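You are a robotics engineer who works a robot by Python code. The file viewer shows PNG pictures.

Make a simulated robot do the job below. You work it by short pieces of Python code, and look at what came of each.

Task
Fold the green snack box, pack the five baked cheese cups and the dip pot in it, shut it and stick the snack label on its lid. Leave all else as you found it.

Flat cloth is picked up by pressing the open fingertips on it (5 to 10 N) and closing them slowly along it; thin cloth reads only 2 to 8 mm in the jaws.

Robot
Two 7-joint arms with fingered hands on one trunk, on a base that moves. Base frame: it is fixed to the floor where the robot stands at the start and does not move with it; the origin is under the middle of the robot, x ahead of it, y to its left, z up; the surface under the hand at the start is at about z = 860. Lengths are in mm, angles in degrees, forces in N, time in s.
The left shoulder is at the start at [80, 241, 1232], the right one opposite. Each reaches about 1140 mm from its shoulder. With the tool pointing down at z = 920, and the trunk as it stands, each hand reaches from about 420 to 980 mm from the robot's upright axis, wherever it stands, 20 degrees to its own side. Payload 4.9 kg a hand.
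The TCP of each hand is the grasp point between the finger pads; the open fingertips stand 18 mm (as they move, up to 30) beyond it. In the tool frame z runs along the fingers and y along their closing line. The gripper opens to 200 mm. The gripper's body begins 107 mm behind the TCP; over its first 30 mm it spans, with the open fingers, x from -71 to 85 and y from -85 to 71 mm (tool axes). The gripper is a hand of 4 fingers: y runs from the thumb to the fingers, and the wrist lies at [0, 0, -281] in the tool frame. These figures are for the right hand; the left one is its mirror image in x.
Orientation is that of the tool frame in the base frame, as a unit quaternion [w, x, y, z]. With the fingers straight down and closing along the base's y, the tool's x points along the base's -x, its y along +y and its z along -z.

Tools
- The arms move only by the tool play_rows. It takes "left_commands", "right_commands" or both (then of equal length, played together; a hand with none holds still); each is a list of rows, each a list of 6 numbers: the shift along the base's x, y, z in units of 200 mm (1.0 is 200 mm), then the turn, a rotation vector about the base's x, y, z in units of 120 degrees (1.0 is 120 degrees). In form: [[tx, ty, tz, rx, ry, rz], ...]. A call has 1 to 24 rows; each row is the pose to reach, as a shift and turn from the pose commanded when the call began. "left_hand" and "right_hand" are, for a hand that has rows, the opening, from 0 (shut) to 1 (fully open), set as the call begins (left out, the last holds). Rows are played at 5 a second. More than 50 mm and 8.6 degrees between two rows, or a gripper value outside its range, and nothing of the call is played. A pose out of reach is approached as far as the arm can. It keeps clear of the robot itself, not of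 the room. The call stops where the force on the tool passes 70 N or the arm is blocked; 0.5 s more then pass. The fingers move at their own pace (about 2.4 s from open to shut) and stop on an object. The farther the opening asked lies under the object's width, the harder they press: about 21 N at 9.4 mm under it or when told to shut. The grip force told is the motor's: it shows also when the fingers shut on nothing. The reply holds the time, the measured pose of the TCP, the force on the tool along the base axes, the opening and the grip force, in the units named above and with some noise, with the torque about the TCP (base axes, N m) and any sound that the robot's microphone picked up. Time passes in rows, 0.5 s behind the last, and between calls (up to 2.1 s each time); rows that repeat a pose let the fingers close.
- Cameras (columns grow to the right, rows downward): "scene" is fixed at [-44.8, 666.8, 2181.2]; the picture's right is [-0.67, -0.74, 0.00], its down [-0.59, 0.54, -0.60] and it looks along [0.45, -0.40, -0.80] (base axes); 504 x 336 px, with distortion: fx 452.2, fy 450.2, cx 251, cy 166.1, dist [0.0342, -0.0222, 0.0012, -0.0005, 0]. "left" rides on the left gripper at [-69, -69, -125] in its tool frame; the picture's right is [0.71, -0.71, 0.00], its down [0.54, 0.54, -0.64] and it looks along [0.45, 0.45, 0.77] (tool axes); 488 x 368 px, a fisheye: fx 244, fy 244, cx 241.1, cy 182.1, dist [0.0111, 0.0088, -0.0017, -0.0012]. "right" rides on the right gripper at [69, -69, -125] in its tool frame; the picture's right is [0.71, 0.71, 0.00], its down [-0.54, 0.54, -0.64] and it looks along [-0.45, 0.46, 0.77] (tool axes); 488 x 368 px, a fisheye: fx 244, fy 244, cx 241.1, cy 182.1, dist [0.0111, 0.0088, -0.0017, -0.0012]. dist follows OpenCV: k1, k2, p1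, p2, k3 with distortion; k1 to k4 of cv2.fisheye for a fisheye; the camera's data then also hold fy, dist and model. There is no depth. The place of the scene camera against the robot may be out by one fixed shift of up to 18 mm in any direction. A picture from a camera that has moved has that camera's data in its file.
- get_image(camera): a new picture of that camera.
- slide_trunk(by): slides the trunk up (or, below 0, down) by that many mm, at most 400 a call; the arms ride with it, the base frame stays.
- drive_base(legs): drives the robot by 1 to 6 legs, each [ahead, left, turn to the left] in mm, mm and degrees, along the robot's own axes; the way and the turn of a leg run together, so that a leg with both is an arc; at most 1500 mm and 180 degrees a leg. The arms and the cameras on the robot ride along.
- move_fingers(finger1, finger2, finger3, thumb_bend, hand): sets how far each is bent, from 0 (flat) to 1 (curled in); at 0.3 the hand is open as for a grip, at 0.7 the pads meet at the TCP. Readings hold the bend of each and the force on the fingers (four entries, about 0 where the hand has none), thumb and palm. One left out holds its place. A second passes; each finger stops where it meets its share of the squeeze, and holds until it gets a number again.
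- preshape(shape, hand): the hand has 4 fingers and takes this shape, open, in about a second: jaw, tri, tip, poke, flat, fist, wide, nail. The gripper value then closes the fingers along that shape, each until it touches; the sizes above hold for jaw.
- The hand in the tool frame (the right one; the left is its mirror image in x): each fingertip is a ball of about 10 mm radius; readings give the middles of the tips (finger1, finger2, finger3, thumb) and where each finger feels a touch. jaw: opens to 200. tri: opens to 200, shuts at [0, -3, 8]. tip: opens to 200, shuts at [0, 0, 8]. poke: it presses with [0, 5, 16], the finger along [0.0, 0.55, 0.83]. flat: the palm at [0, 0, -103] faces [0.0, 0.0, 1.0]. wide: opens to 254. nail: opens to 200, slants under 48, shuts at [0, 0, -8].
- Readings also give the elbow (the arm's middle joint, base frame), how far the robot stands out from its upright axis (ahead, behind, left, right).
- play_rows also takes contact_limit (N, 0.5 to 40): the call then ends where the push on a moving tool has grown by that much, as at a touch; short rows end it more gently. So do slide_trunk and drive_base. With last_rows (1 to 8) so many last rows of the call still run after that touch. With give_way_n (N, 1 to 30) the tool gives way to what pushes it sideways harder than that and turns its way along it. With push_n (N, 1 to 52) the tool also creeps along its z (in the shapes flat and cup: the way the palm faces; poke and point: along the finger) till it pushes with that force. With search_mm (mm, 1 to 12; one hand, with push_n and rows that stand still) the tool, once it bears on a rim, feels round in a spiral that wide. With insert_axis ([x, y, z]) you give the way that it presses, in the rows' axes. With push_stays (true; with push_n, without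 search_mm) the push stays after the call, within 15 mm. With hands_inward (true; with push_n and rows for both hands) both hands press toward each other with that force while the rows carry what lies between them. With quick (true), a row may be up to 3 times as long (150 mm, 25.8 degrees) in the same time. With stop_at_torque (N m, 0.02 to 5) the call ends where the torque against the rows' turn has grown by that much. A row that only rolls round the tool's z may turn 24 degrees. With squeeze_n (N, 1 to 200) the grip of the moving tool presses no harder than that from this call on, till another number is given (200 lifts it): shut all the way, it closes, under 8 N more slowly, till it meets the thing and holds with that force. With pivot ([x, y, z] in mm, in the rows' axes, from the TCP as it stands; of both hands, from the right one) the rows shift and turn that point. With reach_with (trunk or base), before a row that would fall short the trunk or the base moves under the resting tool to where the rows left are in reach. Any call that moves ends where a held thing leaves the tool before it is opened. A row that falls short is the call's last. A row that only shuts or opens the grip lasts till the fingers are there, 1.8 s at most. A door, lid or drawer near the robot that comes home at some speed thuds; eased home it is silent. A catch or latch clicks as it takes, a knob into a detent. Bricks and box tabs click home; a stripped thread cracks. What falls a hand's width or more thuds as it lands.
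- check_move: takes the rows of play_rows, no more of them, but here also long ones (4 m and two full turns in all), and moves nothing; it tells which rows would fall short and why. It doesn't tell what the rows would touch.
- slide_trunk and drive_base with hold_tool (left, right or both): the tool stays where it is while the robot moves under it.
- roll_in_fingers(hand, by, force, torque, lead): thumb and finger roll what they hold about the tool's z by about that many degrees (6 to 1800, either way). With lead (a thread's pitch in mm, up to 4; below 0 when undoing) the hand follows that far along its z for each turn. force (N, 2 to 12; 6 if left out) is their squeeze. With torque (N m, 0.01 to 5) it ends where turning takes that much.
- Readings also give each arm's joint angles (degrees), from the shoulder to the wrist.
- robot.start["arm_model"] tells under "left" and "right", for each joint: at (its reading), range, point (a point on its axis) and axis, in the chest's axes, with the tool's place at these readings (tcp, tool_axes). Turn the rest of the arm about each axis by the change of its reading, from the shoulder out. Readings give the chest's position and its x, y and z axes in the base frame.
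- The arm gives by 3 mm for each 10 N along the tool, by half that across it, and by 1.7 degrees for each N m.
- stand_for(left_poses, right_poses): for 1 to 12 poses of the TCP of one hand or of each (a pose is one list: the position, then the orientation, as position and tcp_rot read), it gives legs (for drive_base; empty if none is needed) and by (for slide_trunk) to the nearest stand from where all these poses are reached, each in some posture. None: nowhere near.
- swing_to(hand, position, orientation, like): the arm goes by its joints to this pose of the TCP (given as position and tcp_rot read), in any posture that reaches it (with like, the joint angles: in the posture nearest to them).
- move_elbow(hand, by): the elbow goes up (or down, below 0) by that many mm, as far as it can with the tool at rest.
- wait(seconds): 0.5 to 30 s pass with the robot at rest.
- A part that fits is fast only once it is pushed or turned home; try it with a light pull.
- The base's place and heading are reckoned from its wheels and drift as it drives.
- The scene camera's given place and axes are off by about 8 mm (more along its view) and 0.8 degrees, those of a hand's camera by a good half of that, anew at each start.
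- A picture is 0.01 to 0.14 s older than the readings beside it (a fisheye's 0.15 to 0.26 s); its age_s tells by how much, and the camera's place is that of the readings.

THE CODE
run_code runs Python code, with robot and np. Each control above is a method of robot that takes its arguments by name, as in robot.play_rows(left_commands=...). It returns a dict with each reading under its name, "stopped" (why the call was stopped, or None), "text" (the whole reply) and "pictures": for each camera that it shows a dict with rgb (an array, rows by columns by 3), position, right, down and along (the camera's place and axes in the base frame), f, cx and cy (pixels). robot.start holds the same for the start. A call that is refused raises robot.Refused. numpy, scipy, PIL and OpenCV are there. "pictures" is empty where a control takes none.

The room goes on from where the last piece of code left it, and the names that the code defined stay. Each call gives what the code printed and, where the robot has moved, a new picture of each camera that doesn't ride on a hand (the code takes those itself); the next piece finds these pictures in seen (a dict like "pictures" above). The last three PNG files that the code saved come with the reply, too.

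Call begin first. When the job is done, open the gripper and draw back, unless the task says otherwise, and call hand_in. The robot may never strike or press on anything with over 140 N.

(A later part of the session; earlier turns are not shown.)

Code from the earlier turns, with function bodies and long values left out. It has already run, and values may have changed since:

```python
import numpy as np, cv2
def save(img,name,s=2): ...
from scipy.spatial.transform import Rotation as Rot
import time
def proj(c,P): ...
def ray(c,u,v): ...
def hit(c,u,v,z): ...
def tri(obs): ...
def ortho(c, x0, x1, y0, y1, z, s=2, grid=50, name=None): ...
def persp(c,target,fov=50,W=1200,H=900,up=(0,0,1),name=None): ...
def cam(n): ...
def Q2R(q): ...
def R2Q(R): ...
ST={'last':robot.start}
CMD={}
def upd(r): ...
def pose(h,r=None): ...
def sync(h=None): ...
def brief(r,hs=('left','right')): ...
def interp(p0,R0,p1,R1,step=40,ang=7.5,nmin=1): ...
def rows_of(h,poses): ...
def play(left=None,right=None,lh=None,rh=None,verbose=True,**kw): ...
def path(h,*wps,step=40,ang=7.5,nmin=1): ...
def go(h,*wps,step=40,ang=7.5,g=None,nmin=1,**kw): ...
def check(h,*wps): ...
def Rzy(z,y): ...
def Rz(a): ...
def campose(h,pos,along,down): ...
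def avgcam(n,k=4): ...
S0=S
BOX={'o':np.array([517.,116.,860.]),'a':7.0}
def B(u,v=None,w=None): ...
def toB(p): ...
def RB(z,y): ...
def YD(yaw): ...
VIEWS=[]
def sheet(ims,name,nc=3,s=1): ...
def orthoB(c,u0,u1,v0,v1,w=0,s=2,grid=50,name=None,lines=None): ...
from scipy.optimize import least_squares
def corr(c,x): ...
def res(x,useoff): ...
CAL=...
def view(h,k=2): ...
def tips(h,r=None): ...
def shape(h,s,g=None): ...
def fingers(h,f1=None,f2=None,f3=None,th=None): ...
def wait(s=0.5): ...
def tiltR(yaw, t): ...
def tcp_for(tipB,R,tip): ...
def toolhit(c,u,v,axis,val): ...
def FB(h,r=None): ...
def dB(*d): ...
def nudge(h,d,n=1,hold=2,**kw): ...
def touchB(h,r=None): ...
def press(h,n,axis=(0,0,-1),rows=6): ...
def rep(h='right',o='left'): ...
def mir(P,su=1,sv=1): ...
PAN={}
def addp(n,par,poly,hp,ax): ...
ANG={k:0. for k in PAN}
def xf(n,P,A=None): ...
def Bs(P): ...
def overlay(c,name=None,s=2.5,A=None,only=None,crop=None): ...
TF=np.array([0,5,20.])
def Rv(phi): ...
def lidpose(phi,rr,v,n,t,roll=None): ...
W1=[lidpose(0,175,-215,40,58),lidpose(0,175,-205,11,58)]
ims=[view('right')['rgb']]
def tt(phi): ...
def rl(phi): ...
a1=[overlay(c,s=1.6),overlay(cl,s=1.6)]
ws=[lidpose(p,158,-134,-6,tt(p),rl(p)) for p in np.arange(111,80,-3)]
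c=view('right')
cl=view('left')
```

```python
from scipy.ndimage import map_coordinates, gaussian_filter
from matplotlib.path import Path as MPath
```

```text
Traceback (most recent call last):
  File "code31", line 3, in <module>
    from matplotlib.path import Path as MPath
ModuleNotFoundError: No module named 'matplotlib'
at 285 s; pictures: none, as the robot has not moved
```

```python
from scipy.ndimage import map_coordinates, gaussian_filter
def inpoly(q,poly):
    x,y=q[:,0],q[:,1]; ins=np.zeros(len(q),bool); n=len(poly)
    for i in range(n):
        x1,y1=poly[i][:2];x2,y2=poly[(i+1)%n][:2]
        if y1==y2: continue
        ins^=((y1>y)!=(y2>y))&(x<(x2-x1)*(y-y1)/(y2-y1)+x1)
    return ins
def frames(A,o,a):
    F={}; R0=Rz(a)
    for n in PAN:
        P=xf(n,[[0,0,0],[1,0,0],[0,1,0],[0,0,1]],A); P=o+R0.apply(P); F[n]=(P[0],(P[1:]-P[0]).T)
    return F
def rays(c,uv):
    uv=np.asarray(uv,float)
    if c['model']=='fisheye':
        a=(uv[:,0]-c['cx'])/c['f'];b=(uv[:,1]-c['cy'])/c['fy'];td=np.maximum(np.hypot(a,b),1e-9);k=c['dist'];th=td
        for i in range(8): th=td/(1+k[0]*th**2+k[1]*th**4+k[2]*th**6+k[3]*th**8)
        d=np.stack([a/td*np.sin(th),b/td*np.sin(th),np.cos(th)],1)
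    else:
        K=np.array([[c['f'],0,c['cx']],[0,c['fy'],c['cy']],[0,0,1.]])
        p=cv2.undistortPoints(uv.reshape(-1,1,2),K,np.array(c['dist']))[:,0]; d=np.c_[p,np.ones(len(p))]
    return d@np.stack([c['right'],c['down'],c['along']])
def covered(c,uv,F):
    d=rays(c,uv); out=np.zeros(len(d),bool)
    for n,(p,M) in F.items():
        o=M.T@(c['position']-p); dd=d@M; t=-o[2]/np.where(np.abs(dd[:,2])<1e-9,1e-9,dd[:,2]); q=o+dd*t[:,None]
        out|=(t>0)&inpoly(q,PAN[n]['poly'])
    return out
SAMP={}
for n,p in PAN.items():
    P=np.vstack([p['poly'],p['poly'][:1]]); s=[];t=[]
    for i in range(len(P)-1):
        L_=np.linalg.norm(P[i+1]-P[i]); k=int(L_//7)
        for j in range(k): s.append(P[i]+(P[i+1]-P[i])*(j+0.5)/k); t.append((P[i+1]-P[i])/L_)
    SAMP[n]=(np.array(s),np.array(t))
def greenness(c):
    im=c['rgb'].astype(float); g=(im[...,1]-0.5*(im[...,0]+im[...,2])-0.5*np.maximum(im[...,2]-im[...,0]-25,0))/(im.mean(2)+25)
    return gaussian_filter(g,0.5)
def corrS(c,x):
    cc=dict(c); dR=Rot.from_rotvec(np.radians(x[3:6])); cc['position']=c['position']+x[:3]
    for k in ('right','down','along'): cc[k]=dR.apply(c[k])
    return cc
def match(c,F,rng):
    if 'G' not in c: c['G']=greenness(c)
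    G=c['G']; out=[]
    for n,(p,M) in F.items():
        s,t=SAMP[n]; W=p+s@M.T; uv=proj(c,W); tv=proj(c,W+t@M.T)-uv
        d=W-c['position']; front=(d@c['along'])/np.linalg.norm(d,axis=1)>0.35
        nv=np.stack([-tv[:,1],tv[:,0]],1); nv/=np.maximum(np.linalg.norm(nv,axis=1,keepdims=True),1e-9)
        ok=front&(uv[:,0]>6)&(uv[:,0]<G.shape[1]-6)&(uv[:,1]>6)&(uv[:,1]<G.shape[0]-6)
        if not ok.any(): continue
        s,uv,nv=s[ok],uv[ok],nv[ok]
        a=covered(c,uv+nv*1.5,F)|covered(c,uv+nv*4,F); b=covered(c,uv-nv*1.5,F)|covered(c,uv-nv*4,F)
        for i in np.nonzero(a!=b)[0]:
            nn=nv[i]*(1 if b[i] else -1); ts=np.arange(-rng-2,rng+2.01,0.25)
            pr=map_coordinates(G,[uv[i,1]+ts*nn[1],uv[i,0]+ts*nn[0]],order=1,mode='nearest')
            inn=pr[:-16]; ou=pr[16:]; sc=np.where((inn>0.11)&(ou<0.07),pr[4:-12]-pr[12:-4],0)*np.exp(-(ts[8:-8]/(1.5*rng))**2)
            j=np.argmax(sc)
            if sc[j]>0.04: out.append((n,s[i],uv[i]+nn*ts[8+j],nn))
    return out
def fit(cams,free=(),posefree=True,rngs=(12,7,4,3),scene_cal=False,verbose=True,prior=15):
    global XSC
    free=list(free); x=np.r_[BOX['o'][:2],BOX['a'],[ANG[k] for k in free],np.zeros(6)]; x0=x.copy(); nf=len(free)
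    def unpack(x):
        A=dict(ANG); A.update(zip(free,x[3:3+nf])); return frames(A,np.r_[x[:2],BOX['o'][2]],x[2])
    def cc(c,x): return corrS(c,x[-6:]) if (scene_cal and c['model']!='fisheye') else c
    for c in cams:
        if 'G' not in c: c['G']=greenness(c)
    for rng in rngs:
        F=unpack(x); Ms=[match(cc(c,x),F,rng if c['model']=='fisheye' else max(2,rng*0.6)) for c in cams]
        grp=[]
        for c,m in zip(cams,Ms):
            for n in set(e[0] for e in m):
                e=[q for q in m if q[0]==n]; grp.append((c,n,np.array([q[1] for q in e]),np.array([q[2] for q in e]),np.array([q[3] for q in e])))
        def rs(x):
            F=unpack(x); r=[((proj(cc(c,x),F[n][0]+s@F[n][1].T)-uv)*nn).sum(1)/(1.0 if c['model']=='fisheye' else 0.6) for c,n,s,uv,nn in grp]
            r.append((x[:3]-x0[:3])/(np.array([15,15,5]) if posefree else 0.01)); r.append((x[3:3+nf]-x0[3:3+nf])/prior); r.append(x[-6:]/np.array([3,3,3,.3,.3,.3]))
            return np.concatenate(r)
        s=least_squares(rs,x,loss='cauchy',f_scale=max(1,rng/4),max_nfev=15); x=s.x
    BOX['o']=np.r_[x[:2],BOX['o'][2]]; BOX['a']=x[2]; ANG.update(zip(free,x[3:3+nf]))
    if verbose:
        cnt={}
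        for g in grp: cnt[g[1]]=cnt.get(g[1],0)+len(g[2])
        print('box',BOX['o'].round(1),round(BOX['a'],2),{k:round(ANG[k],1) for k in free},'med res',np.median(np.abs(s.fun)).round(2),cnt)
    return x[-6:]
keep=(dict(BOX),dict(ANG))
for k in ANG: ANG[k]=0
BOX['o']=np.array([517.,116.,860.])+Rz(7).apply([4.7,8.2,0]); BOX['a']=6.5
VC=[corr(v,CAL[v['hand']]) for v in VIEWS]
t0=time.time(); fit(VC,rngs=(6,3)); print(time.time()-t0)
XSC=fit([S0],posefree=False,scene_cal=True,rngs=(14,8,4,3)); print(XSC.round(2))
overlay(corrS(S0,XSC),'a.png',s=4,crop=(130,100,400,310))
BOX.update(keep[0]); ANG.update(keep[1])
def sview(k=2): return corrS(avgcam('scene',k),XSC)
cs=sview(); ANG.update(back=83,lid=0,dR=15)
fit([cs,cl,c],['back','lid','dR','tuck','dL'])
overlay(cs,'b.png',s=4,crop=(130,80,400,310)); overlay(cl,'c.png');
```

```text
box [520.4 123.6 860. ] 6.59 {} med res 0.55 {'sL': 16, 'dL': 148, 'cfL': 123, 'iL': 272, 'tuck': 154, 'front': 274, 'eL': 24, 'cbL': 166, 'back': 5, 'cbR': 100, 'lid': 16, 'dR': 86, 'iR': 110, 'cfR': 84, 'eR': 15, 'sR': 9}
7.461325168609619
box [520.4 123.6 860. ] 6.59 {} med res 0.05 {'sL': 2, 'iR': 38, 'cfL': 18, 'dL': 8, 'back': 1, 'iL': 38, 'cbR': 16, 'cfR': 18, 'tuck': 33, 'front': 34, 'eL': 1, 'cbL': 16, 'lid': 2, 'eR': 2, 'dR': 30, 'sR': 2}
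[-1.25 11.64 13.36  0.28 -0.17  0.14]
box [523.2 129.  860. ] 9.22 {'back': np.float64(82.6), 'lid': np.float64(0.4), 'dR': np.float64(18.4), 'tuck': np.float64(0.0), 'dL': np.float64(0.7)} med res 0.45 {'sL': 5, 'iR': 32, 'cfL': 40, 'dL': 40, 'iL': 36, 'cbR': 24, 'cfR': 16, 'tuck': 64, 'front': 57, 'eL': 6, 'cbL': 38, 'lid': 35, 'eR': 4, 'dR': 64, 'sR': 4, 'back': 12}
at 285 s; pictures: a.png, b.png, c.png
```

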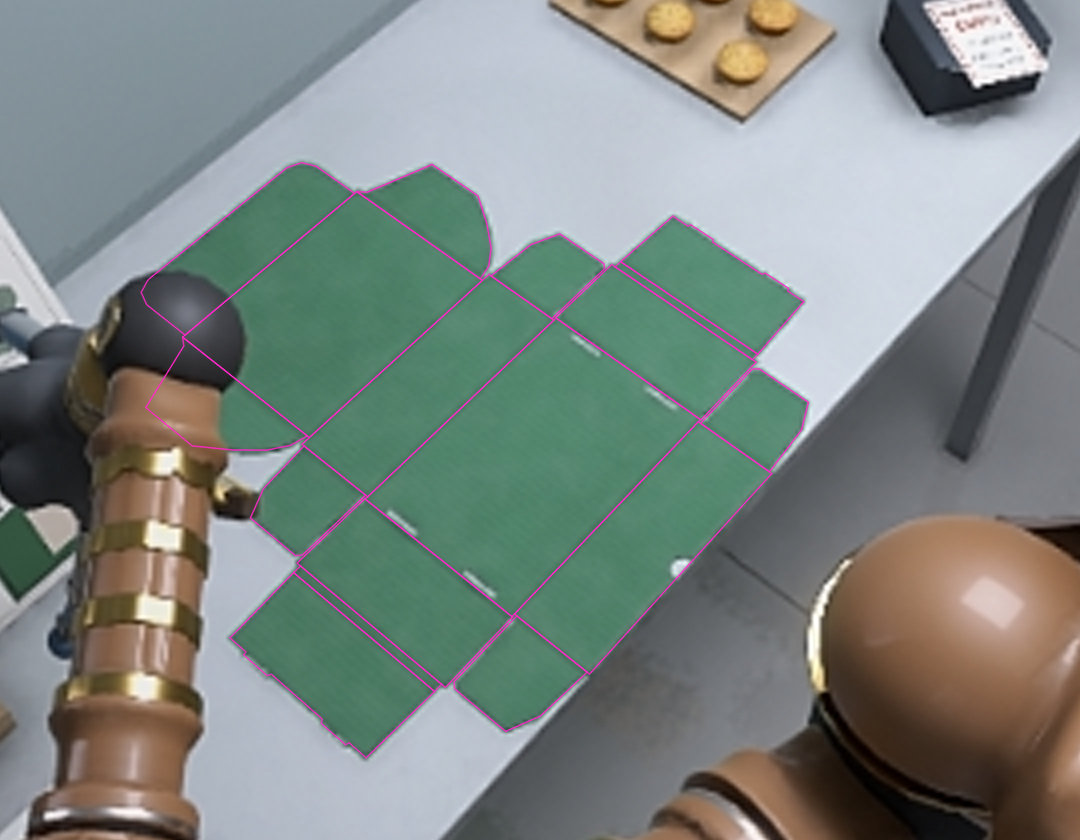

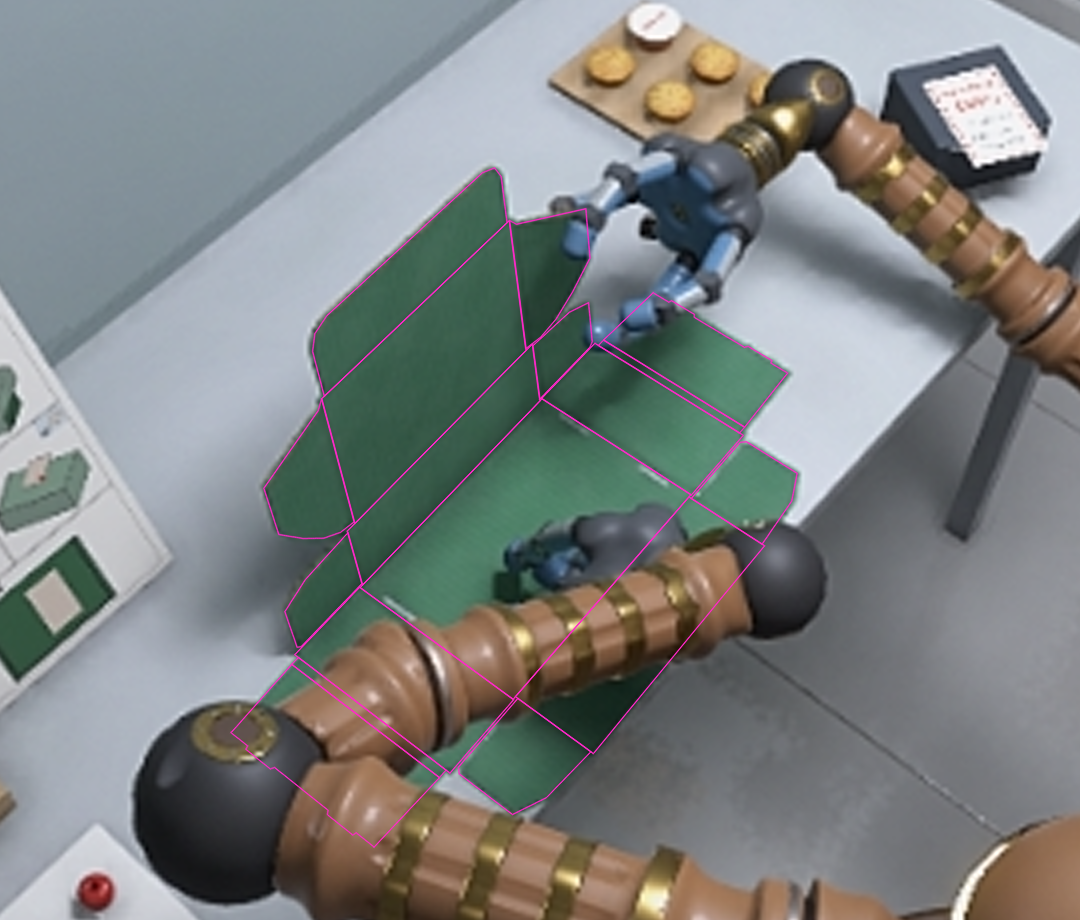

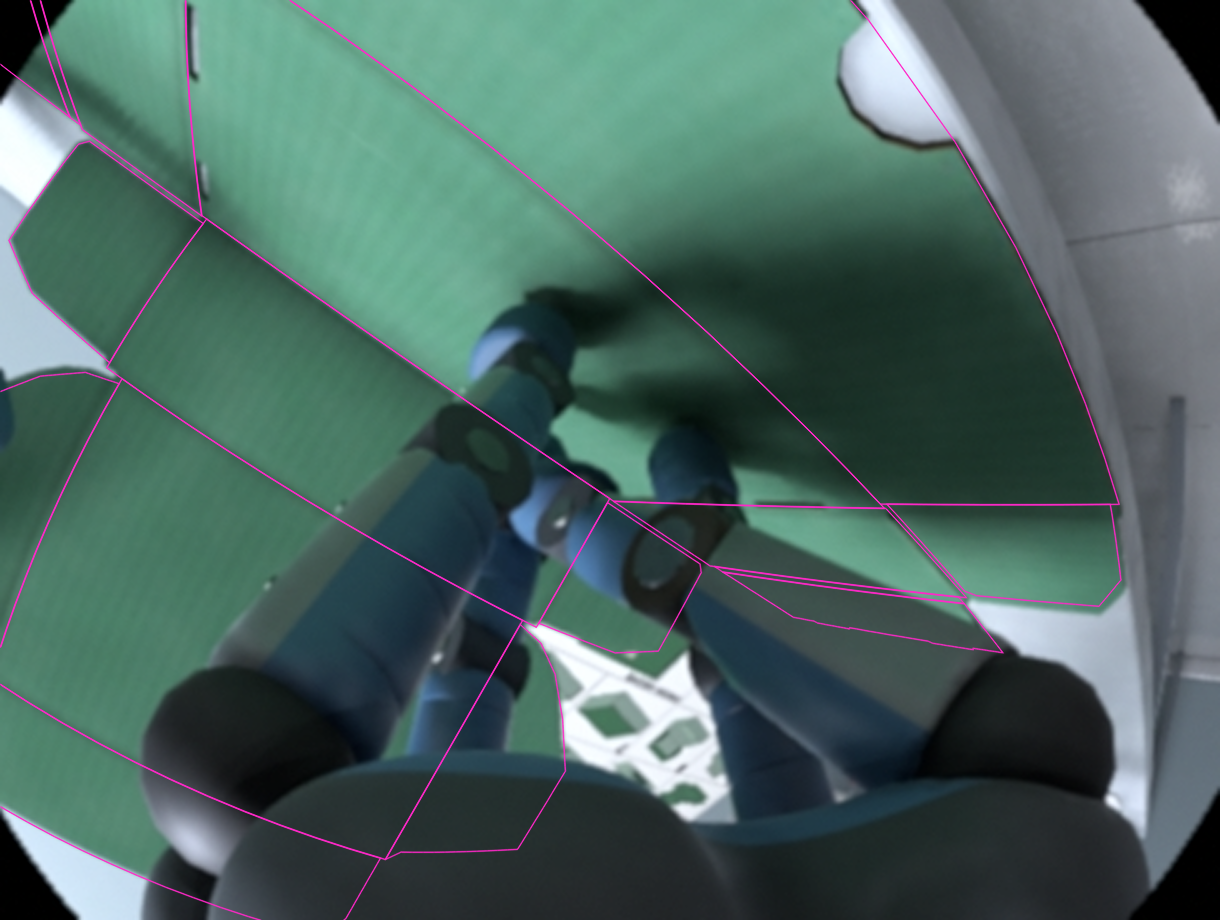

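```python
def elb(h): return toB(ST['last'][h+'_elbow']).round(0)
r=upd(robot.move_elbow(hand='right',by=120)); print(elb('right'),r['right_joint angles'],FB('left'))
def rl(phi): return np.interp(phi,[0,70,115,125],[0,68,100,106])
ws=[lidpose(p,158,-134,-6,tt(p),rl(p)) for p in np.arange(81,124,3)]
r=robot.check_move(right_commands=rows_of('right',ws)); print(r['text'])
```

```text
[-369. -567.  157.] [65.5, 57.8, -86.4, 95.7, 143.5, -59.9, -158.5] [-1.6139285   0.66725916 15.4       ]
every row is in reach
right fingertips at the last pose, as now bent (base frame): [[500.0, -8.0, 937.0], [442.0, -15.0, 970.0], [476.0, -12.0, 1029.0], [545.0, -1.0, 998.0]]
at 287 s; pictures: scene
```

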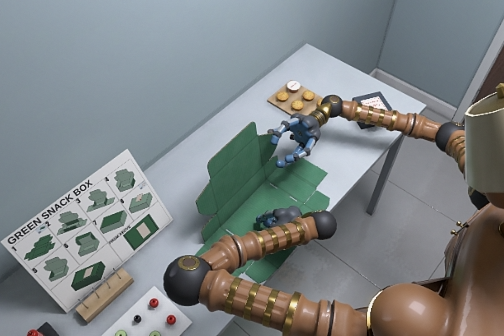

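```python
play(right=ws+[ws[-1]]*3,verbose=False); rep(); print(elb('right'))
cl=view('left'); cs=sview(); ANG.update(back=116,lid=8); fit([cs,cl],['back','lid','dR'])
ws2=[lidpose(p,158,-134,-6,tt(p),rl(p)) for p in np.arange(120,83,-4)]
play(right=ws2,verbose=False)
nudge('right',(0,-90,30),n=3); rep()
cl=view('left'); cs=sview(); c=view('right'); ANG.update(back=90,lid=0); fit([cs,cl,c],['back','lid','dR'])
sheet([overlay(c,s=1.6),overlay(cl,s=1.6)],'a.png',2); overlay(cs,'b.png',s=4,crop=(130,80,400,310));
```

```text
[   2.1 -132.6  138.5] [ 0.6 -1.   0.6] [  -3.9 -130.5  134.4] | hold [-2.2 -0.2 15.1] None
[-464. -427.   -0.]
box [522.7 128.4 860. ] 8.98 {'back': np.float64(113.2), 'lid': np.float64(16.4), 'dR': np.float64(11.4)} med res 0.41 {'sL': 2, 'iR': 30, 'cfL': 35, 'dL': 11, 'iL': 12, 'cbR': 39, 'cfR': 16, 'base': 35, 'front': 29, 'eR': 13, 'eL': 12, 'cbL': 43, 'back': 90, 'lid': 35, 'dR': 4, 'sR': 4}
[ 104.3 -218.4  187.7] [-0.5 -0.6 -0.2] None | hold [-0.2  0.3 12.1] None
box [522.2 128.6 860. ] 8.96 {'back': np.float64(83.2), 'lid': np.float64(2.0), 'dR': np.float64(17.5)} med res 0.39 {'sL': 2, 'iR': 44, 'cfL': 42, 'dL': 87, 'iL': 19, 'cbR': 22, 'cfR': 20, 'tuck': 101, 'front': 65, 'eL': 2, 'cbL': 23, 'lid': 71, 'eR': 3, 'dR': 67, 'sR': 4}
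at 296 s; pictures: scene, a.png, b.png
```

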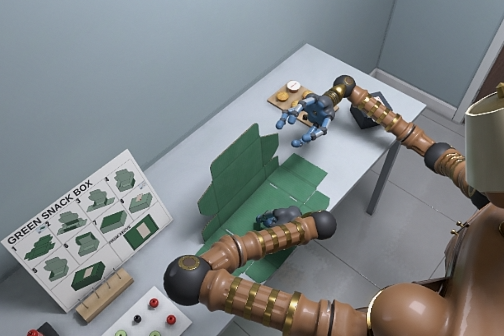

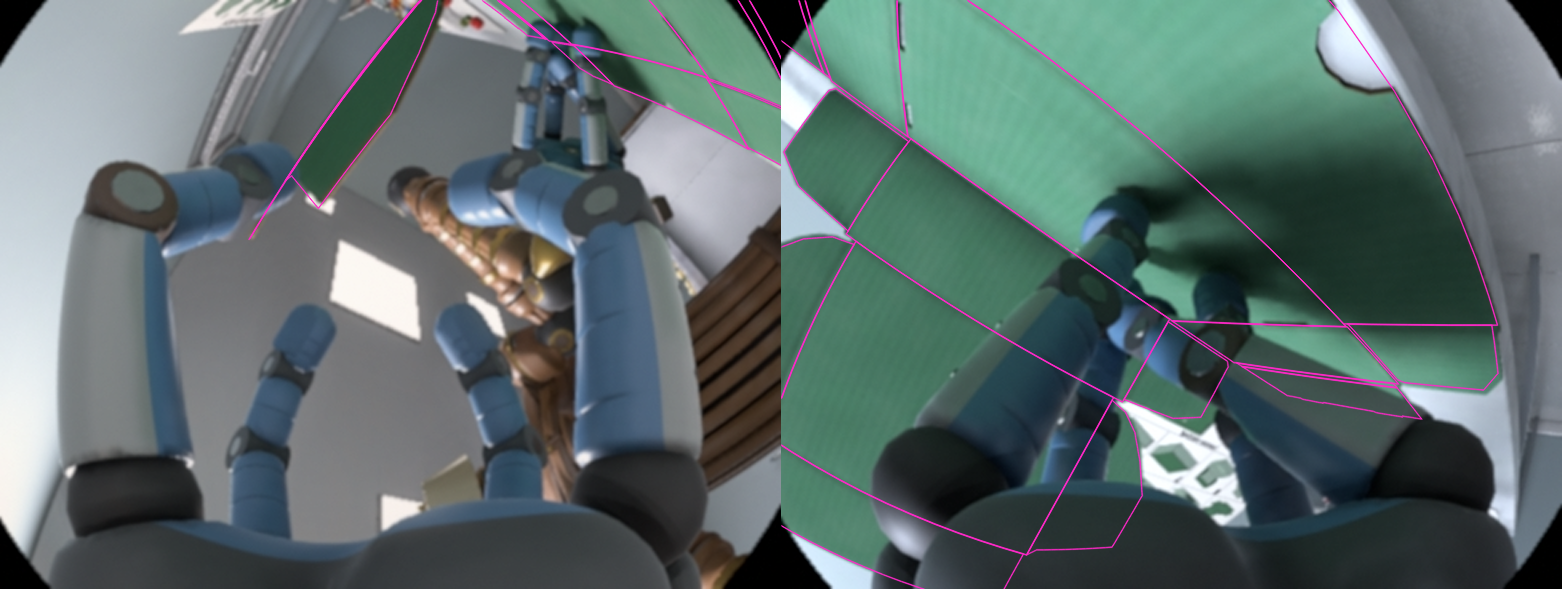

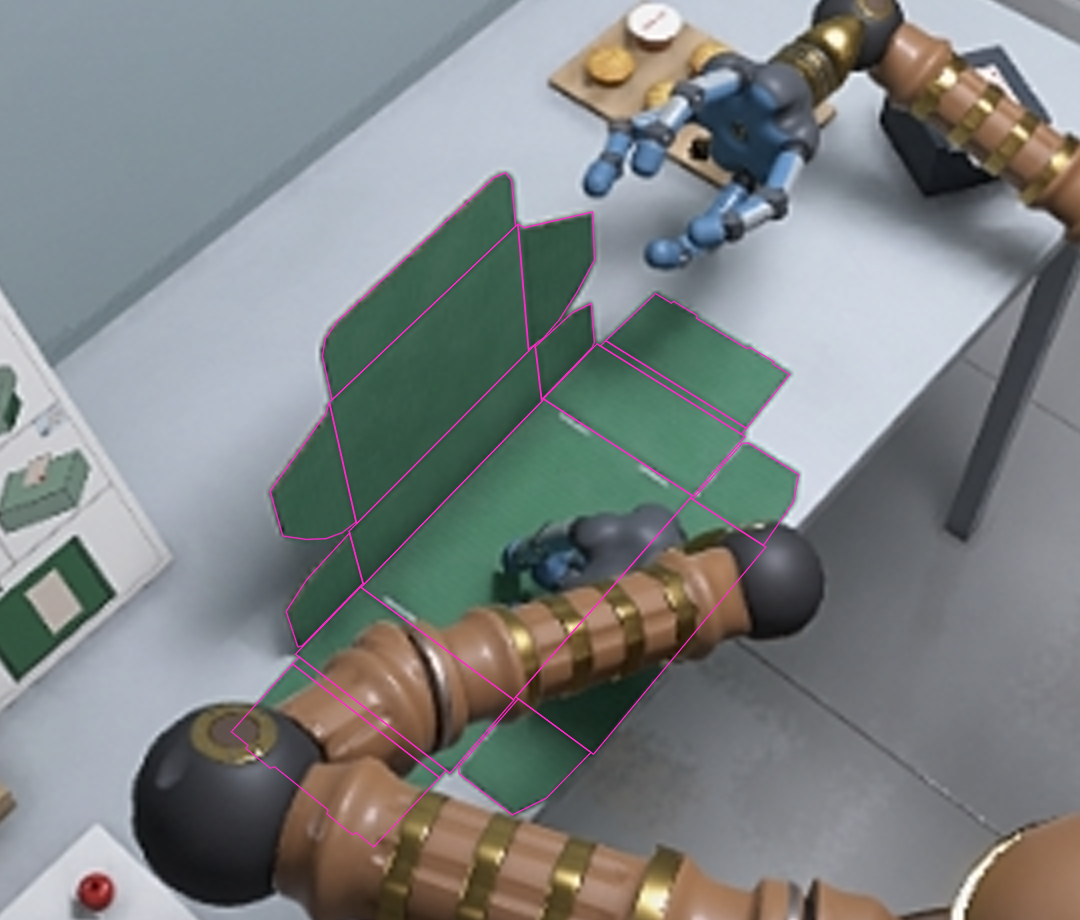

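```python
shape('right','poke')
go('right',(B(-60,-300,200),YD(0)),verbose=False); print(elb('right'),ST['last']['right_joint angles'])
sync('left'); p,R=CMD['left']; tip=p+R.apply(TF)
ps=[]
for i in range(1,11):
    Ri=Rz(-0.22*i)*R; ps.append((tip+Rz(6.6).apply([-2.8*i,0,0])-Ri.apply(TF),Ri))
play(left=ps+[ps[-1]],push_n=12,insert_axis=[0,0,-1],push_stays=True)
cl=view('left'); cs=sview(); c=view('right')
BOX['o']=BOX['o']+Rz(6.6).apply([-26,0,0]); BOX['a']=7.3
fit([cs,cl,c],['back','lid'],rngs=(16,10,6,4,3))
sheet([overlay(c,s=1.6),overlay(cl,s=1.6)],'a.png',2); overlay(cs,'b.png',s=4,crop=(130,80,400,310));
```

```text
[-327. -619.  454.] [63.6, 96.7, -82.3, 121.3, 99.4, -92.9, -33.4]
t 304.1 stopped: None
  left [434.4 156.  886.4] z [ 0.62  0.07 -0.78] y [0.78 0.06 0.63] F [5.2, 2.4, 14.1] w 0.0 gf 0.1 ff [0.1, 0.0, 13.9, 0.1, 0.1, 0.0]
box [521.5 129.3 860. ] 9.18 {'back': np.float64(85.2), 'lid': np.float64(-0.4)} med res 0.42 {'sL': 2, 'iR': 82, 'cfL': 35, 'dL': 35, 'iL': 28, 'cbR': 35, 'cfR': 33, 'tuck': 60, 'front': 33, 'eL': 3, 'cbL': 28, 'lid': 4, 'eR': 4, 'dR': 55, 'sR': 5, 'back': 1}
at 305 s; pictures: scene, a.png, b.png
```

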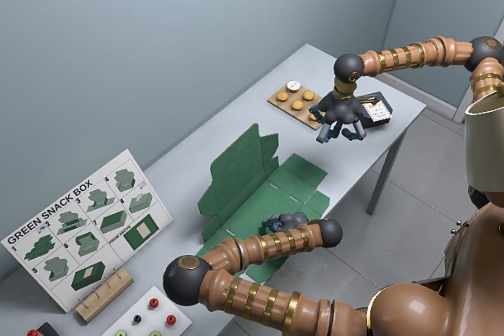

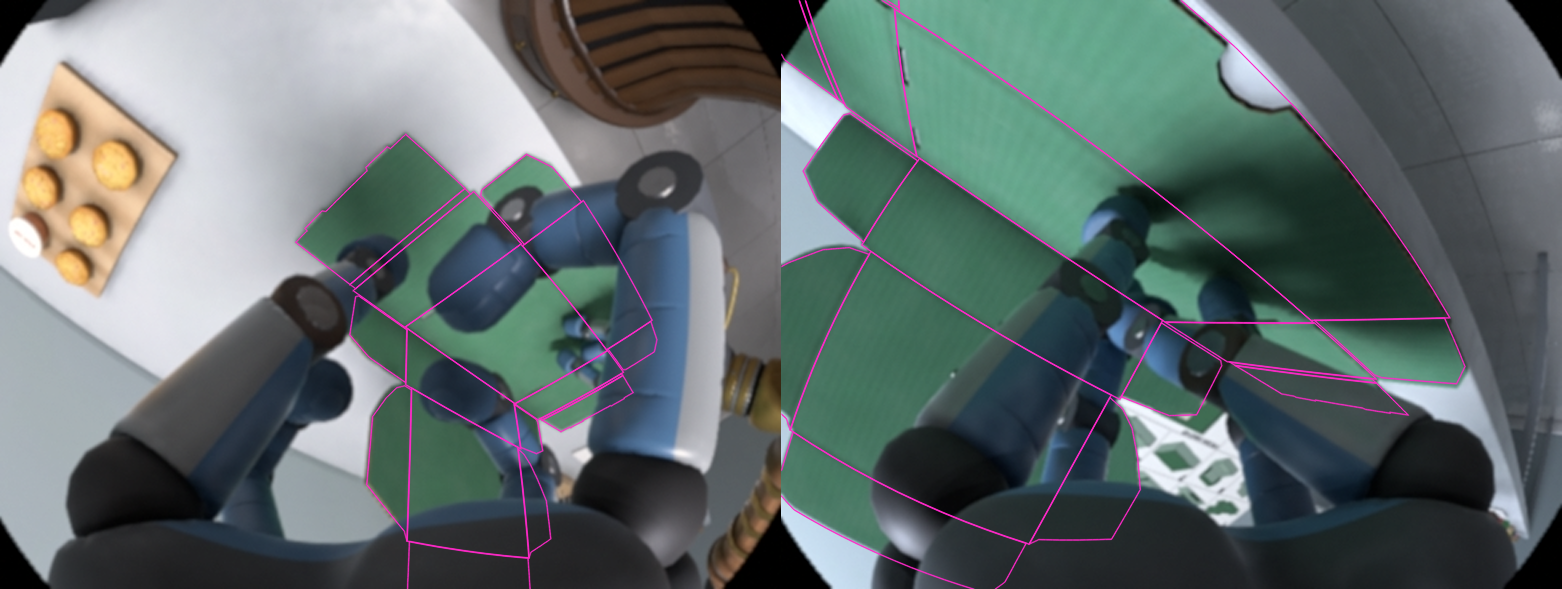

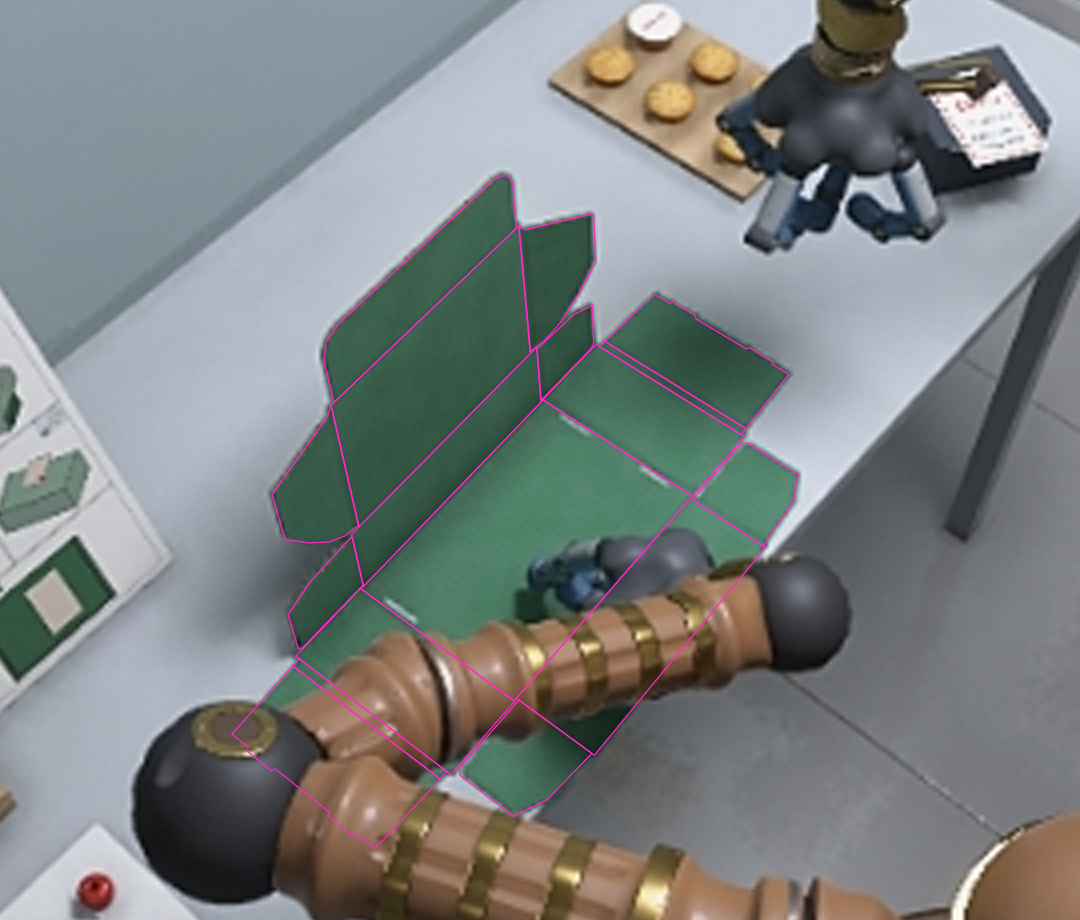

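```python
sync(); nudge('left',(0,0,12),n=2,hold=0); nudge('left',(22,-5,0),n=2,hold=0); nudge('left',(0,0,-14),n=7,hold=0,contact_limit=3); press('left',14)
shape('right','flat'); wait(1.0)
T2=np.array([0,34,19.])
def backpose(phi,rr,v,n,k=0.8):
    f=np.radians(phi); p=np.array([81.5+rr*np.cos(f)-n*np.sin(f),v,2+rr*np.sin(f)+n*np.cos(f)])
    R=Rv((phi-84)*k)*RB([-0.60,0.45,-0.66],[-1,0,0])
    return (tcp_for(p,R,T2),R)
R0=backpose(84,62,-95,-12)[1]
W=[(tcp_for((120,-290,170),Rz(50)*YD(0),T2),Rz(50)*YD(0)),(tcp_for((150,-220,90),R0,T2),R0),backpose(84,62,-95,-45),backpose(84,62,-95,-14),backpose(122,62,-95,-12)]
check('right',*W);
```

```text
press left [-2.   1.9 11.1] None [[-50.0, 2.0, 14.0], [-24.0, 34.0, 30.0], [-44.0, 64.0, 11.0], [-48.0, 36.0, 47.0]]
right hand would fall short: row 7, 8, 9, 10 (row 7: joint 6, 7 at its end (1 is at the shoulder); short by 33.0 mm and 17.0 degrees; another posture of the arm reaches the last pose; with reach_with the robot looks for a place from which the rows are in reach)
right fingertips at the last pose, as now bent (base frame): [[633.0, 35.0, 905.0], [592.0, 46.0, 920.0], [608.0, 85.0, 936.0], [608.0, 37.0, 946.0]]
at 313 s; pictures: scene
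```

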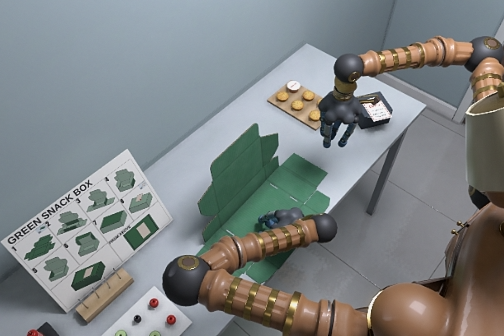

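```python
AM=robot.start['arm_model']
def rodr(a,t):
    K=np.array([[0,-a[2],a[1]],[a[2],0,-a[0]],[-a[1],a[0],0]]); return np.eye(3)+np.sin(t)*K+(1-np.cos(t))*K@K
AMn={h:dict(at=np.array(m['at']),pt=np.array(m['point']),ax=np.array([np.array(a)/np.linalg.norm(a) for a in m['axis']]),tcp=np.array(m['tcp']),R=Rot.from_matrix(np.array(m['tool_axes']).T).as_matrix(),rng=np.array(m['range'])) for h,m in AM.items()}
def chest(dz=0):
    r=ST['last']; return np.array(r['chest position'])+[0,0,dz],Rot.from_matrix(np.array(r['chest axes']).T).as_matrix()
def fk(h,q,ch=None):
    m=AMn[h]; p,R=ch or chest(); R=R.copy(); p=p.copy(); P=[];A=[]
    for i in range(7):
        P.append(p+R@m['pt'][i]); A.append(R@m['ax'][i])
        Ri=rodr(m['ax'][i],np.radians(q[i]-m['at'][i])); p=p+R@(m['pt'][i]-Ri@m['pt'][i]); R=R@Ri
    return p+R@m['tcp'],R@m['R'],np.array(P),np.array(A)
for h in ('left','right'):
    p,R,P,A=fk(h,ST['last'][h+'_joint angles']); print(p.round(1),pose(h)[0],np.degrees((Rot.from_matrix(R)*pose(h)[1].inv()).magnitude()),P[3].round(0),ST['last'][h+'_elbow'])
print(ST['last']['chest axes'])
```

```text
[450.5 155.4 888.8] [455.3 153.  887.5] 0.2977419211412875 [ 339.  523. 1248.] [339.9, 524.0, 1249.1]
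[ 504.  -174.6 1061.9] [ 507.1 -177.4 1058.6] 0.2958177131163943 [ 294. -533. 1314.] [294.7, -533.8, 1314.2]
[[0.9921, 0.1255, -0.0031], [-0.1255, 0.9921, 0.001], [0.0032, -0.0006, 1.0]]
at 313 s; pictures: none, as the robot has not moved
```

```python
def ik(h,p,R,q0=None,ch=None,it=60,wel=0.0):
    m=AMn[h]; q=np.array(ST['last'][h+'_joint angles'] if q0 is None else q0,float); ch=ch or chest(); Rm=R.as_matrix()
    lo,hi=m['rng'][:,0],m['rng'][:,1]
    for k in range(it):
        pp,RR,P,A=fk(h,q,ch); e=np.r_[(p-pp)/300,Rot.from_matrix(Rm@RR.T).as_rotvec()]
        J=np.vstack([np.cross(A,pp-P).T/300,A.T])
        g=np.where(q>hi-30,-((q-hi+30)/30)**2,0)+np.where(q<lo+30,((lo+30-q)/30)**2,0)
        w=np.where(((q>=hi-0.01)|(q<=lo+0.01)),0.05,1.0)
        Jw=J*w; Jp=(Jw.T@np.linalg.inv(Jw@Jw.T+1e-4*np.eye(6)))*w[:,None]
        dq=Jp@e+(np.eye(7)-Jp@J)@(g*0.08 if k<it-8 else g*0)
        s=np.abs(dq).max(); dq*=min(1,0.25/max(s,1e-9)); q=np.clip(q+np.degrees(dq),lo,hi)
    pp,RR,P,A=fk(h,q,ch); err=np.linalg.norm(p-pp)+3*np.degrees(Rot.from_matrix(Rm@RR.T).magnitude())
    return q,err,np.minimum(q-lo,hi-q).min(),P
def trace(h,poses,dz=0,show=True):
    q=None; ch=chest(dz); worst=99
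    for p,R in poses:
        q,err,mg,P=ik(h,p,R,q,ch,it=30); worst=min(worst,mg if err<2 else -err)
        if show: print(q.round(0),'err',round(err,1),'mg',round(mg),'elbow',toB(P[3]).round(0),'wrist',toB(P[5]).round(0))
    return worst
for z in ([-0.6,0.45,-0.66],[-0.5,0.7,-0.5],[-0.5,0.8,-0.33],[-0.4,0.6,-0.7]):
  for y in ([-1,0,0],[0,0,1],[0,1,0]):
    R=RB(z,y); p=tcp_for((100,-95,62),R,T2)
    print(z,y,end=' '); q,err,mg,P=ik('right',p,R); print(q.round(0),round(err,1),round(mg),toB(P[3]).round(0))
```

```text
[-0.6, 0.45, -0.66] [-1, 0, 0] [   5.   77.  -67.   17.  102. -115. -172.] 15.2 0 [-111. -246.  309.]
[-0.6, 0.45, -0.66] [0, 0, 1] [   5.   81. -105.   12.  136. -114. -134.] 0.3 1 [-110. -241.  313.]
[-0.6, 0.45, -0.66] [0, 1, 0] [  20.   84. -104.   41.  137. -104.  -60.] 0.0 11 [-123. -356.  341.]
[-0.5, 0.7, -0.5] [-1, 0, 0] [  13.   66.  -43.   30.   95. -115. -172.] 21.8 0 [-137. -310.  240.]
[-0.5, 0.7, -0.5] [0, 0, 1] [  22.   74.  -89.   36.  134. -103. -112.] 0.0 12 [-141. -369.  275.]
[-0.5, 0.7, -0.5] [0, 1, 0] [ 30.  75. -92.  49. 137. -98. -53.] 0.0 17 [-161. -423.  282.]
[-0.5, 0.8, -0.33] [-1, 0, 0] [  12.   64.  -35.   26.   97. -115. -172.] 41.9 0 [-142. -306.  227.]
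[-0.5, 0.8, -0.33] [0, 0, 1] [  19.   70.  -85.   25.  140. -109. -115.] 0.0 6 [-141. -341.  249.]
[-0.5, 0.8, -0.33] [0, 1, 0] [  30.   70.  -89.   45.  142. -102.  -46.] 0.0 13 [-170. -417.  247.]
[-0.4, 0.6, -0.7] [-1, 0, 0] [  24.   73.  -75.   50.  113.  -99. -163.] 0.0 9 [-147. -384.  275.]
[-0.4, 0.6, -0.7] [0, 0, 1] [  30.   76.  -85.   55.  121.  -94. -100.] 0.0 21 [-160. -423.  288.]
[-0.4, 0.6, -0.7] [0, 1, 0] [ 34.  76. -88.  63. 123. -92. -54.] 0.0 23 [-175. -453.  293.]
at 313 s; pictures: none, as the robot has not moved
```

```python
T1=np.array([32,5,20.])
def backpose(phi,rr,v,n,k=0.6):
    f=np.radians(phi); p=np.array([81.5+rr*np.cos(f)-n*np.sin(f),v,2+rr*np.sin(f)+n*np.cos(f)])
    R=Rv((phi-84)*k)*RB([-0.42,0.65,-0.63],[0,1,0])
    return (tcp_for(p,R,T1),R)
R0=backpose(84,62,-95,-12)[1]
W=[(tcp_for((150,-270,130),R0,T1),R0),(tcp_for((150,-200,80),R0,T1),R0),backpose(84,62,-98,-45),backpose(84,62,-98,-20)]
r=check('right',*W,backpose(122,62,-98,-12))
if 'fall short' not in r['text']:
    go('right',*W,step=25); print(elb('right'))
    ws=[backpose(p,62,-98,-12) for p in np.arange(82,123,2.5)]
    play(right=ws+[ws[-1]]*3,contact_limit=12); print(tips('right').round(0),touchB('right'),FB('left'))
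    cl=view('left'); cs=sview(); c=view('right'); ANG.update(back=120,lid=3); fit([cs,cl,c],['back','lid'])
    sheet([overlay(c,s=1.6),overlay(cl,s=1.6)],'a.png',2); overlay(cs,'b.png',s=4,crop=(130,80,400,310));
```

```text
right hand would fall short: row 3, 4, 5 (row 3: joint 6 at its end (1 is at the shoulder); short by 17.0 mm and 3.0 degrees; another posture of the arm reaches the last pose; with reach_with the robot looks for a place from which the rows are in reach)
right fingertips at the last pose, as now bent (base frame): [[595.0, 42.0, 922.0], [627.0, 72.0, 934.0], [657.0, 52.0, 909.0], [633.0, 46.0, 951.0]]
at 313 s; pictures: scene
```

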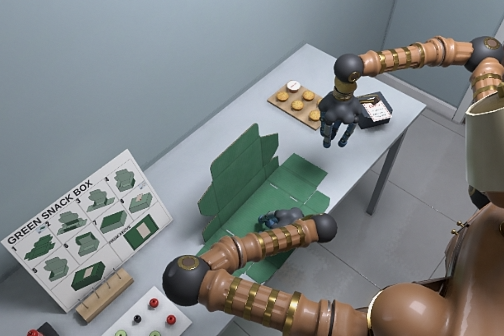

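```python
Ra=RB([-0.1,0.5,-0.86],[0,1,0]); Rb=RB([-0.28,0.62,-0.73],[0,1,0])
W=[(tcp_for((135,-270,130),Ra,T1),Ra),(tcp_for((135,-170,75),Rb,T1),Rb),(tcp_for((125,-105,64),Rb,T1),Rb),backpose(84,62,-98,-22)]
r=check('right',*W,backpose(122,62,-98,-12))
if 'fall short' not in r['text']:
    go('right',*W,step=25); print(elb('right'))
    ws=[backpose(p,62,-98,-12) for p in np.arange(82,123,2.5)]
    play(right=ws+[ws[-1]]*3,contact_limit=12); print(tips('right').round(0),touchB('right'),FB('left'))
    cl=view('left'); cs=sview(); c=view('right'); ANG.update(back=120,lid=3); fit([cs,cl,c],['back','lid'])
    sheet([overlay(c,s=1.6),overlay(cl,s=1.6)],'a.png',2); overlay(cs,'b.png',s=4,crop=(130,80,400,310));
```

```text
every row is in reach
right fingertips at the last pose, as now bent (base frame): [[595.0, 42.0, 922.0], [627.0, 72.0, 934.0], [657.0, 52.0, 909.0], [633.0, 46.0, 951.0]]
t 317.9 stopped: None
  right [680.6  40.2 911.5] z [-0.52  0.57 -0.63] y [0.23 0.81 0.54] F [0.5, 0.2, -0.9] w 0.0 gf 0.1 ff [0.1, 0.1, 0.0, 0.0, 0.0, 0.0]
[-143. -388.  279.]
t 322.5 stopped: None
  right [631.   32.9 926.6] z [-0.25  0.62 -0.74] y [0.   0.77 0.64] F [2.8, 0.3, 2.3] w 0.0 gf 0.0 ff [3.0, 0.0, 0.1, 0.1, 0.1, 0.1]
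[[ 59. -96.  62.]
 [ 94. -73.  74.]
 [122. -97.  49.]
 [ 98. -99.  91.]] [array([ 52.5, -93.4,  51.2]), None, None, None] [-2.84822143 -0.51199092 14.        ]
box [521.6 127.7 860. ] 9.48 {'back': np.float64(127.5), 'lid': np.float64(0.2)} med res 0.44 {'sL': 2, 'iR': 52, 'cfL': 34, 'iL': 9, 'cbR': 25, 'cfR': 18, 'base': 55, 'front': 28, 'eL': 12, 'cbL': 16, 'back': 58, 'eR': 13, 'dR': 6, 'sR': 6, 'dL': 46, 'tuck': 7, 'lid': 8}
at 324 s; pictures: scene, a.png, b.png
```

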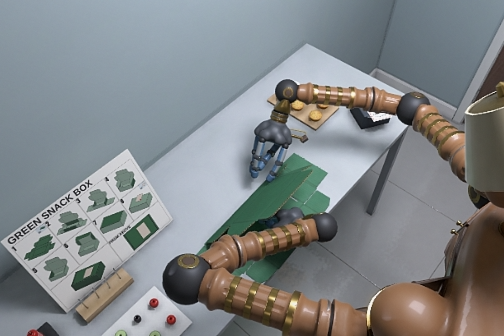

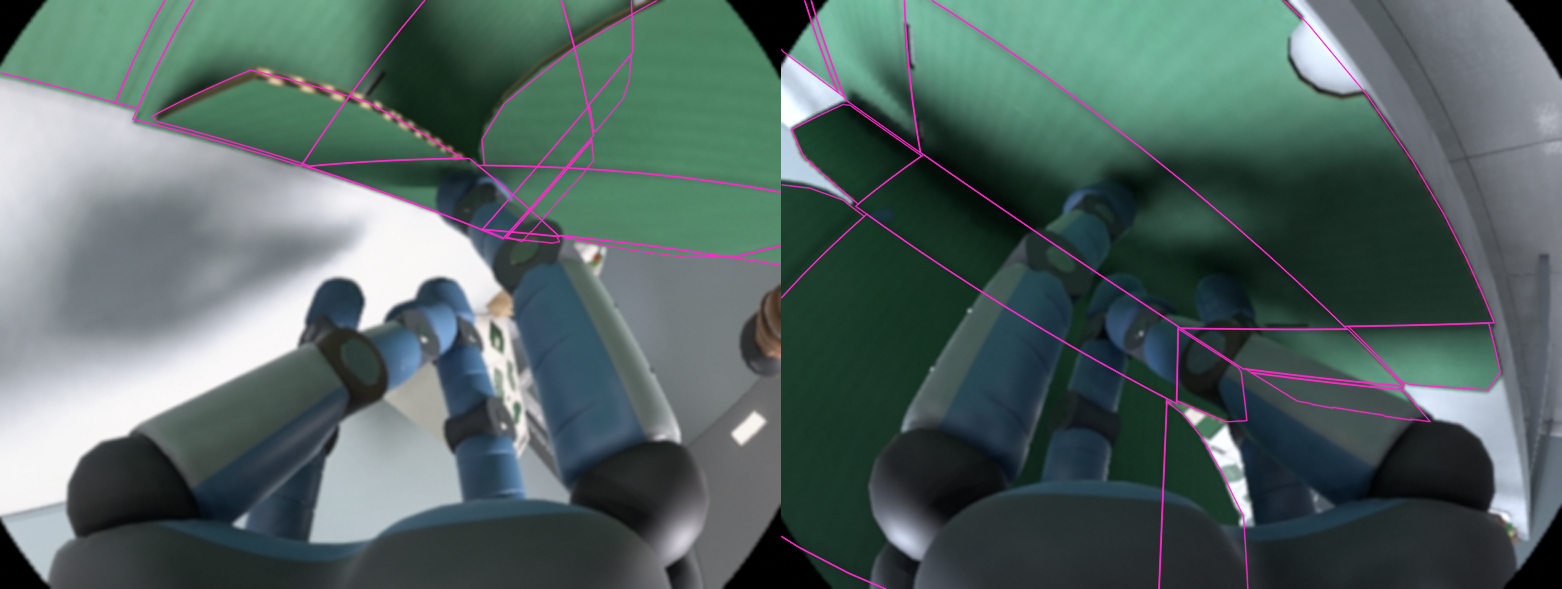

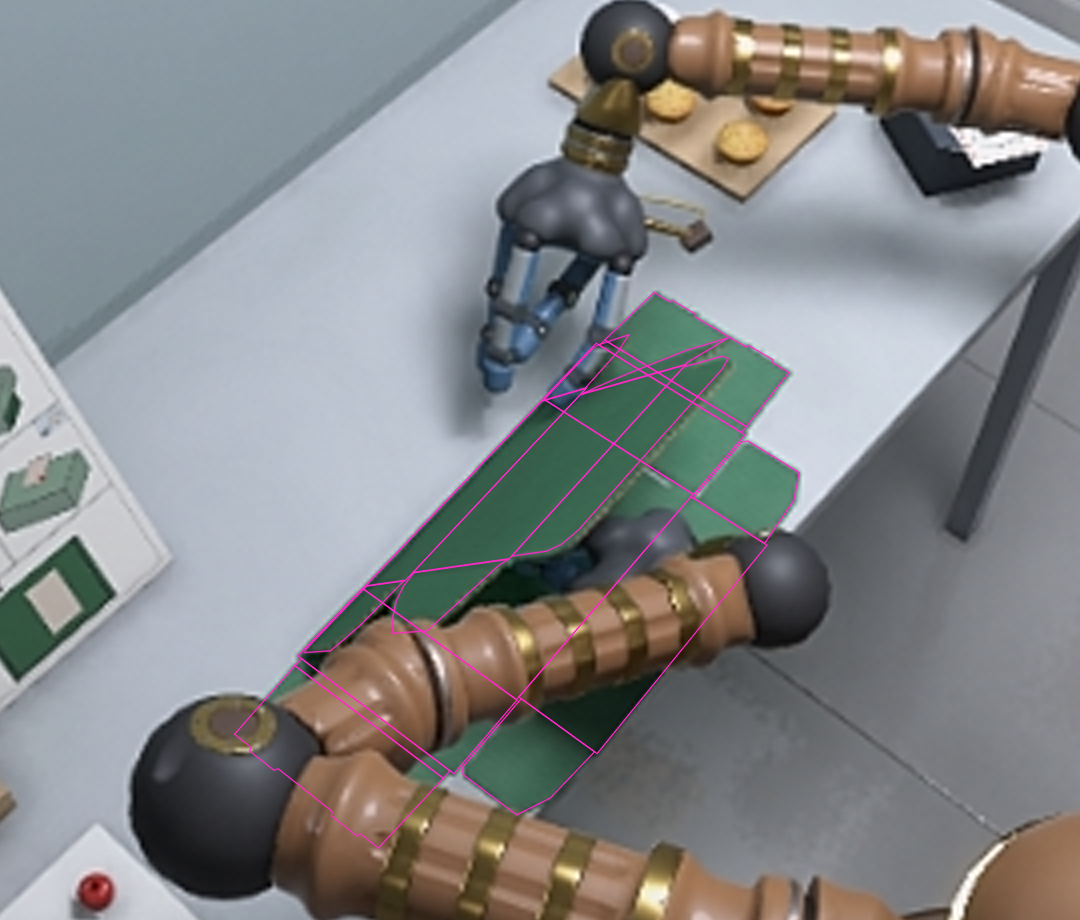

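```python
ws=[backpose(p,62,-98,-13) for p in np.arange(119,81,-3)]+[backpose(84,62,-98,-25)]
play(right=ws+[ws[-1]]*3,verbose=False); print(touchB('right'))
def look(free,pre=None,cams='lrs',rngs=(12,7,4,3),show=True,posefree=True):
    global cl,cs,c
    if pre: ANG.update(pre)
    cl=view('left'); cs=sview(); c=avgcam('right',2); c['hand']='right'; c['tcp']=pose('right'); c=corr(c,CAL['right'])
    fit([x for k,x in zip('lrs',(cl,c,cs)) if k in cams],free,rngs=rngs,posefree=posefree)
    if show: sheet([overlay(c,s=1.6),overlay(cl,s=1.6)],'a.png',2); overlay(cs,'b.png',s=4,crop=(130,80,400,310))
look(['back','lid','dR'],dict(back=95,lid=0))
```

```text
None
box [521.7 127.9 860. ] 9.42 {'back': np.float64(95.0), 'lid': np.float64(2.2), 'dR': np.float64(18.7)} med res 0.43 {'iR': 46, 'dL': 69, 'cfL': 42, 'iL': 19, 'cbR': 24, 'base': 36, 'front': 28, 'cbL': 47, 'dR': 28, 'eR': 15, 'sR': 5, 'sL': 3, 'tuck': 52, 'eL': 13, 'back': 35, 'lid': 9, 'cfR': 18}
at 328 s; pictures: scene, a.png, b.png
```

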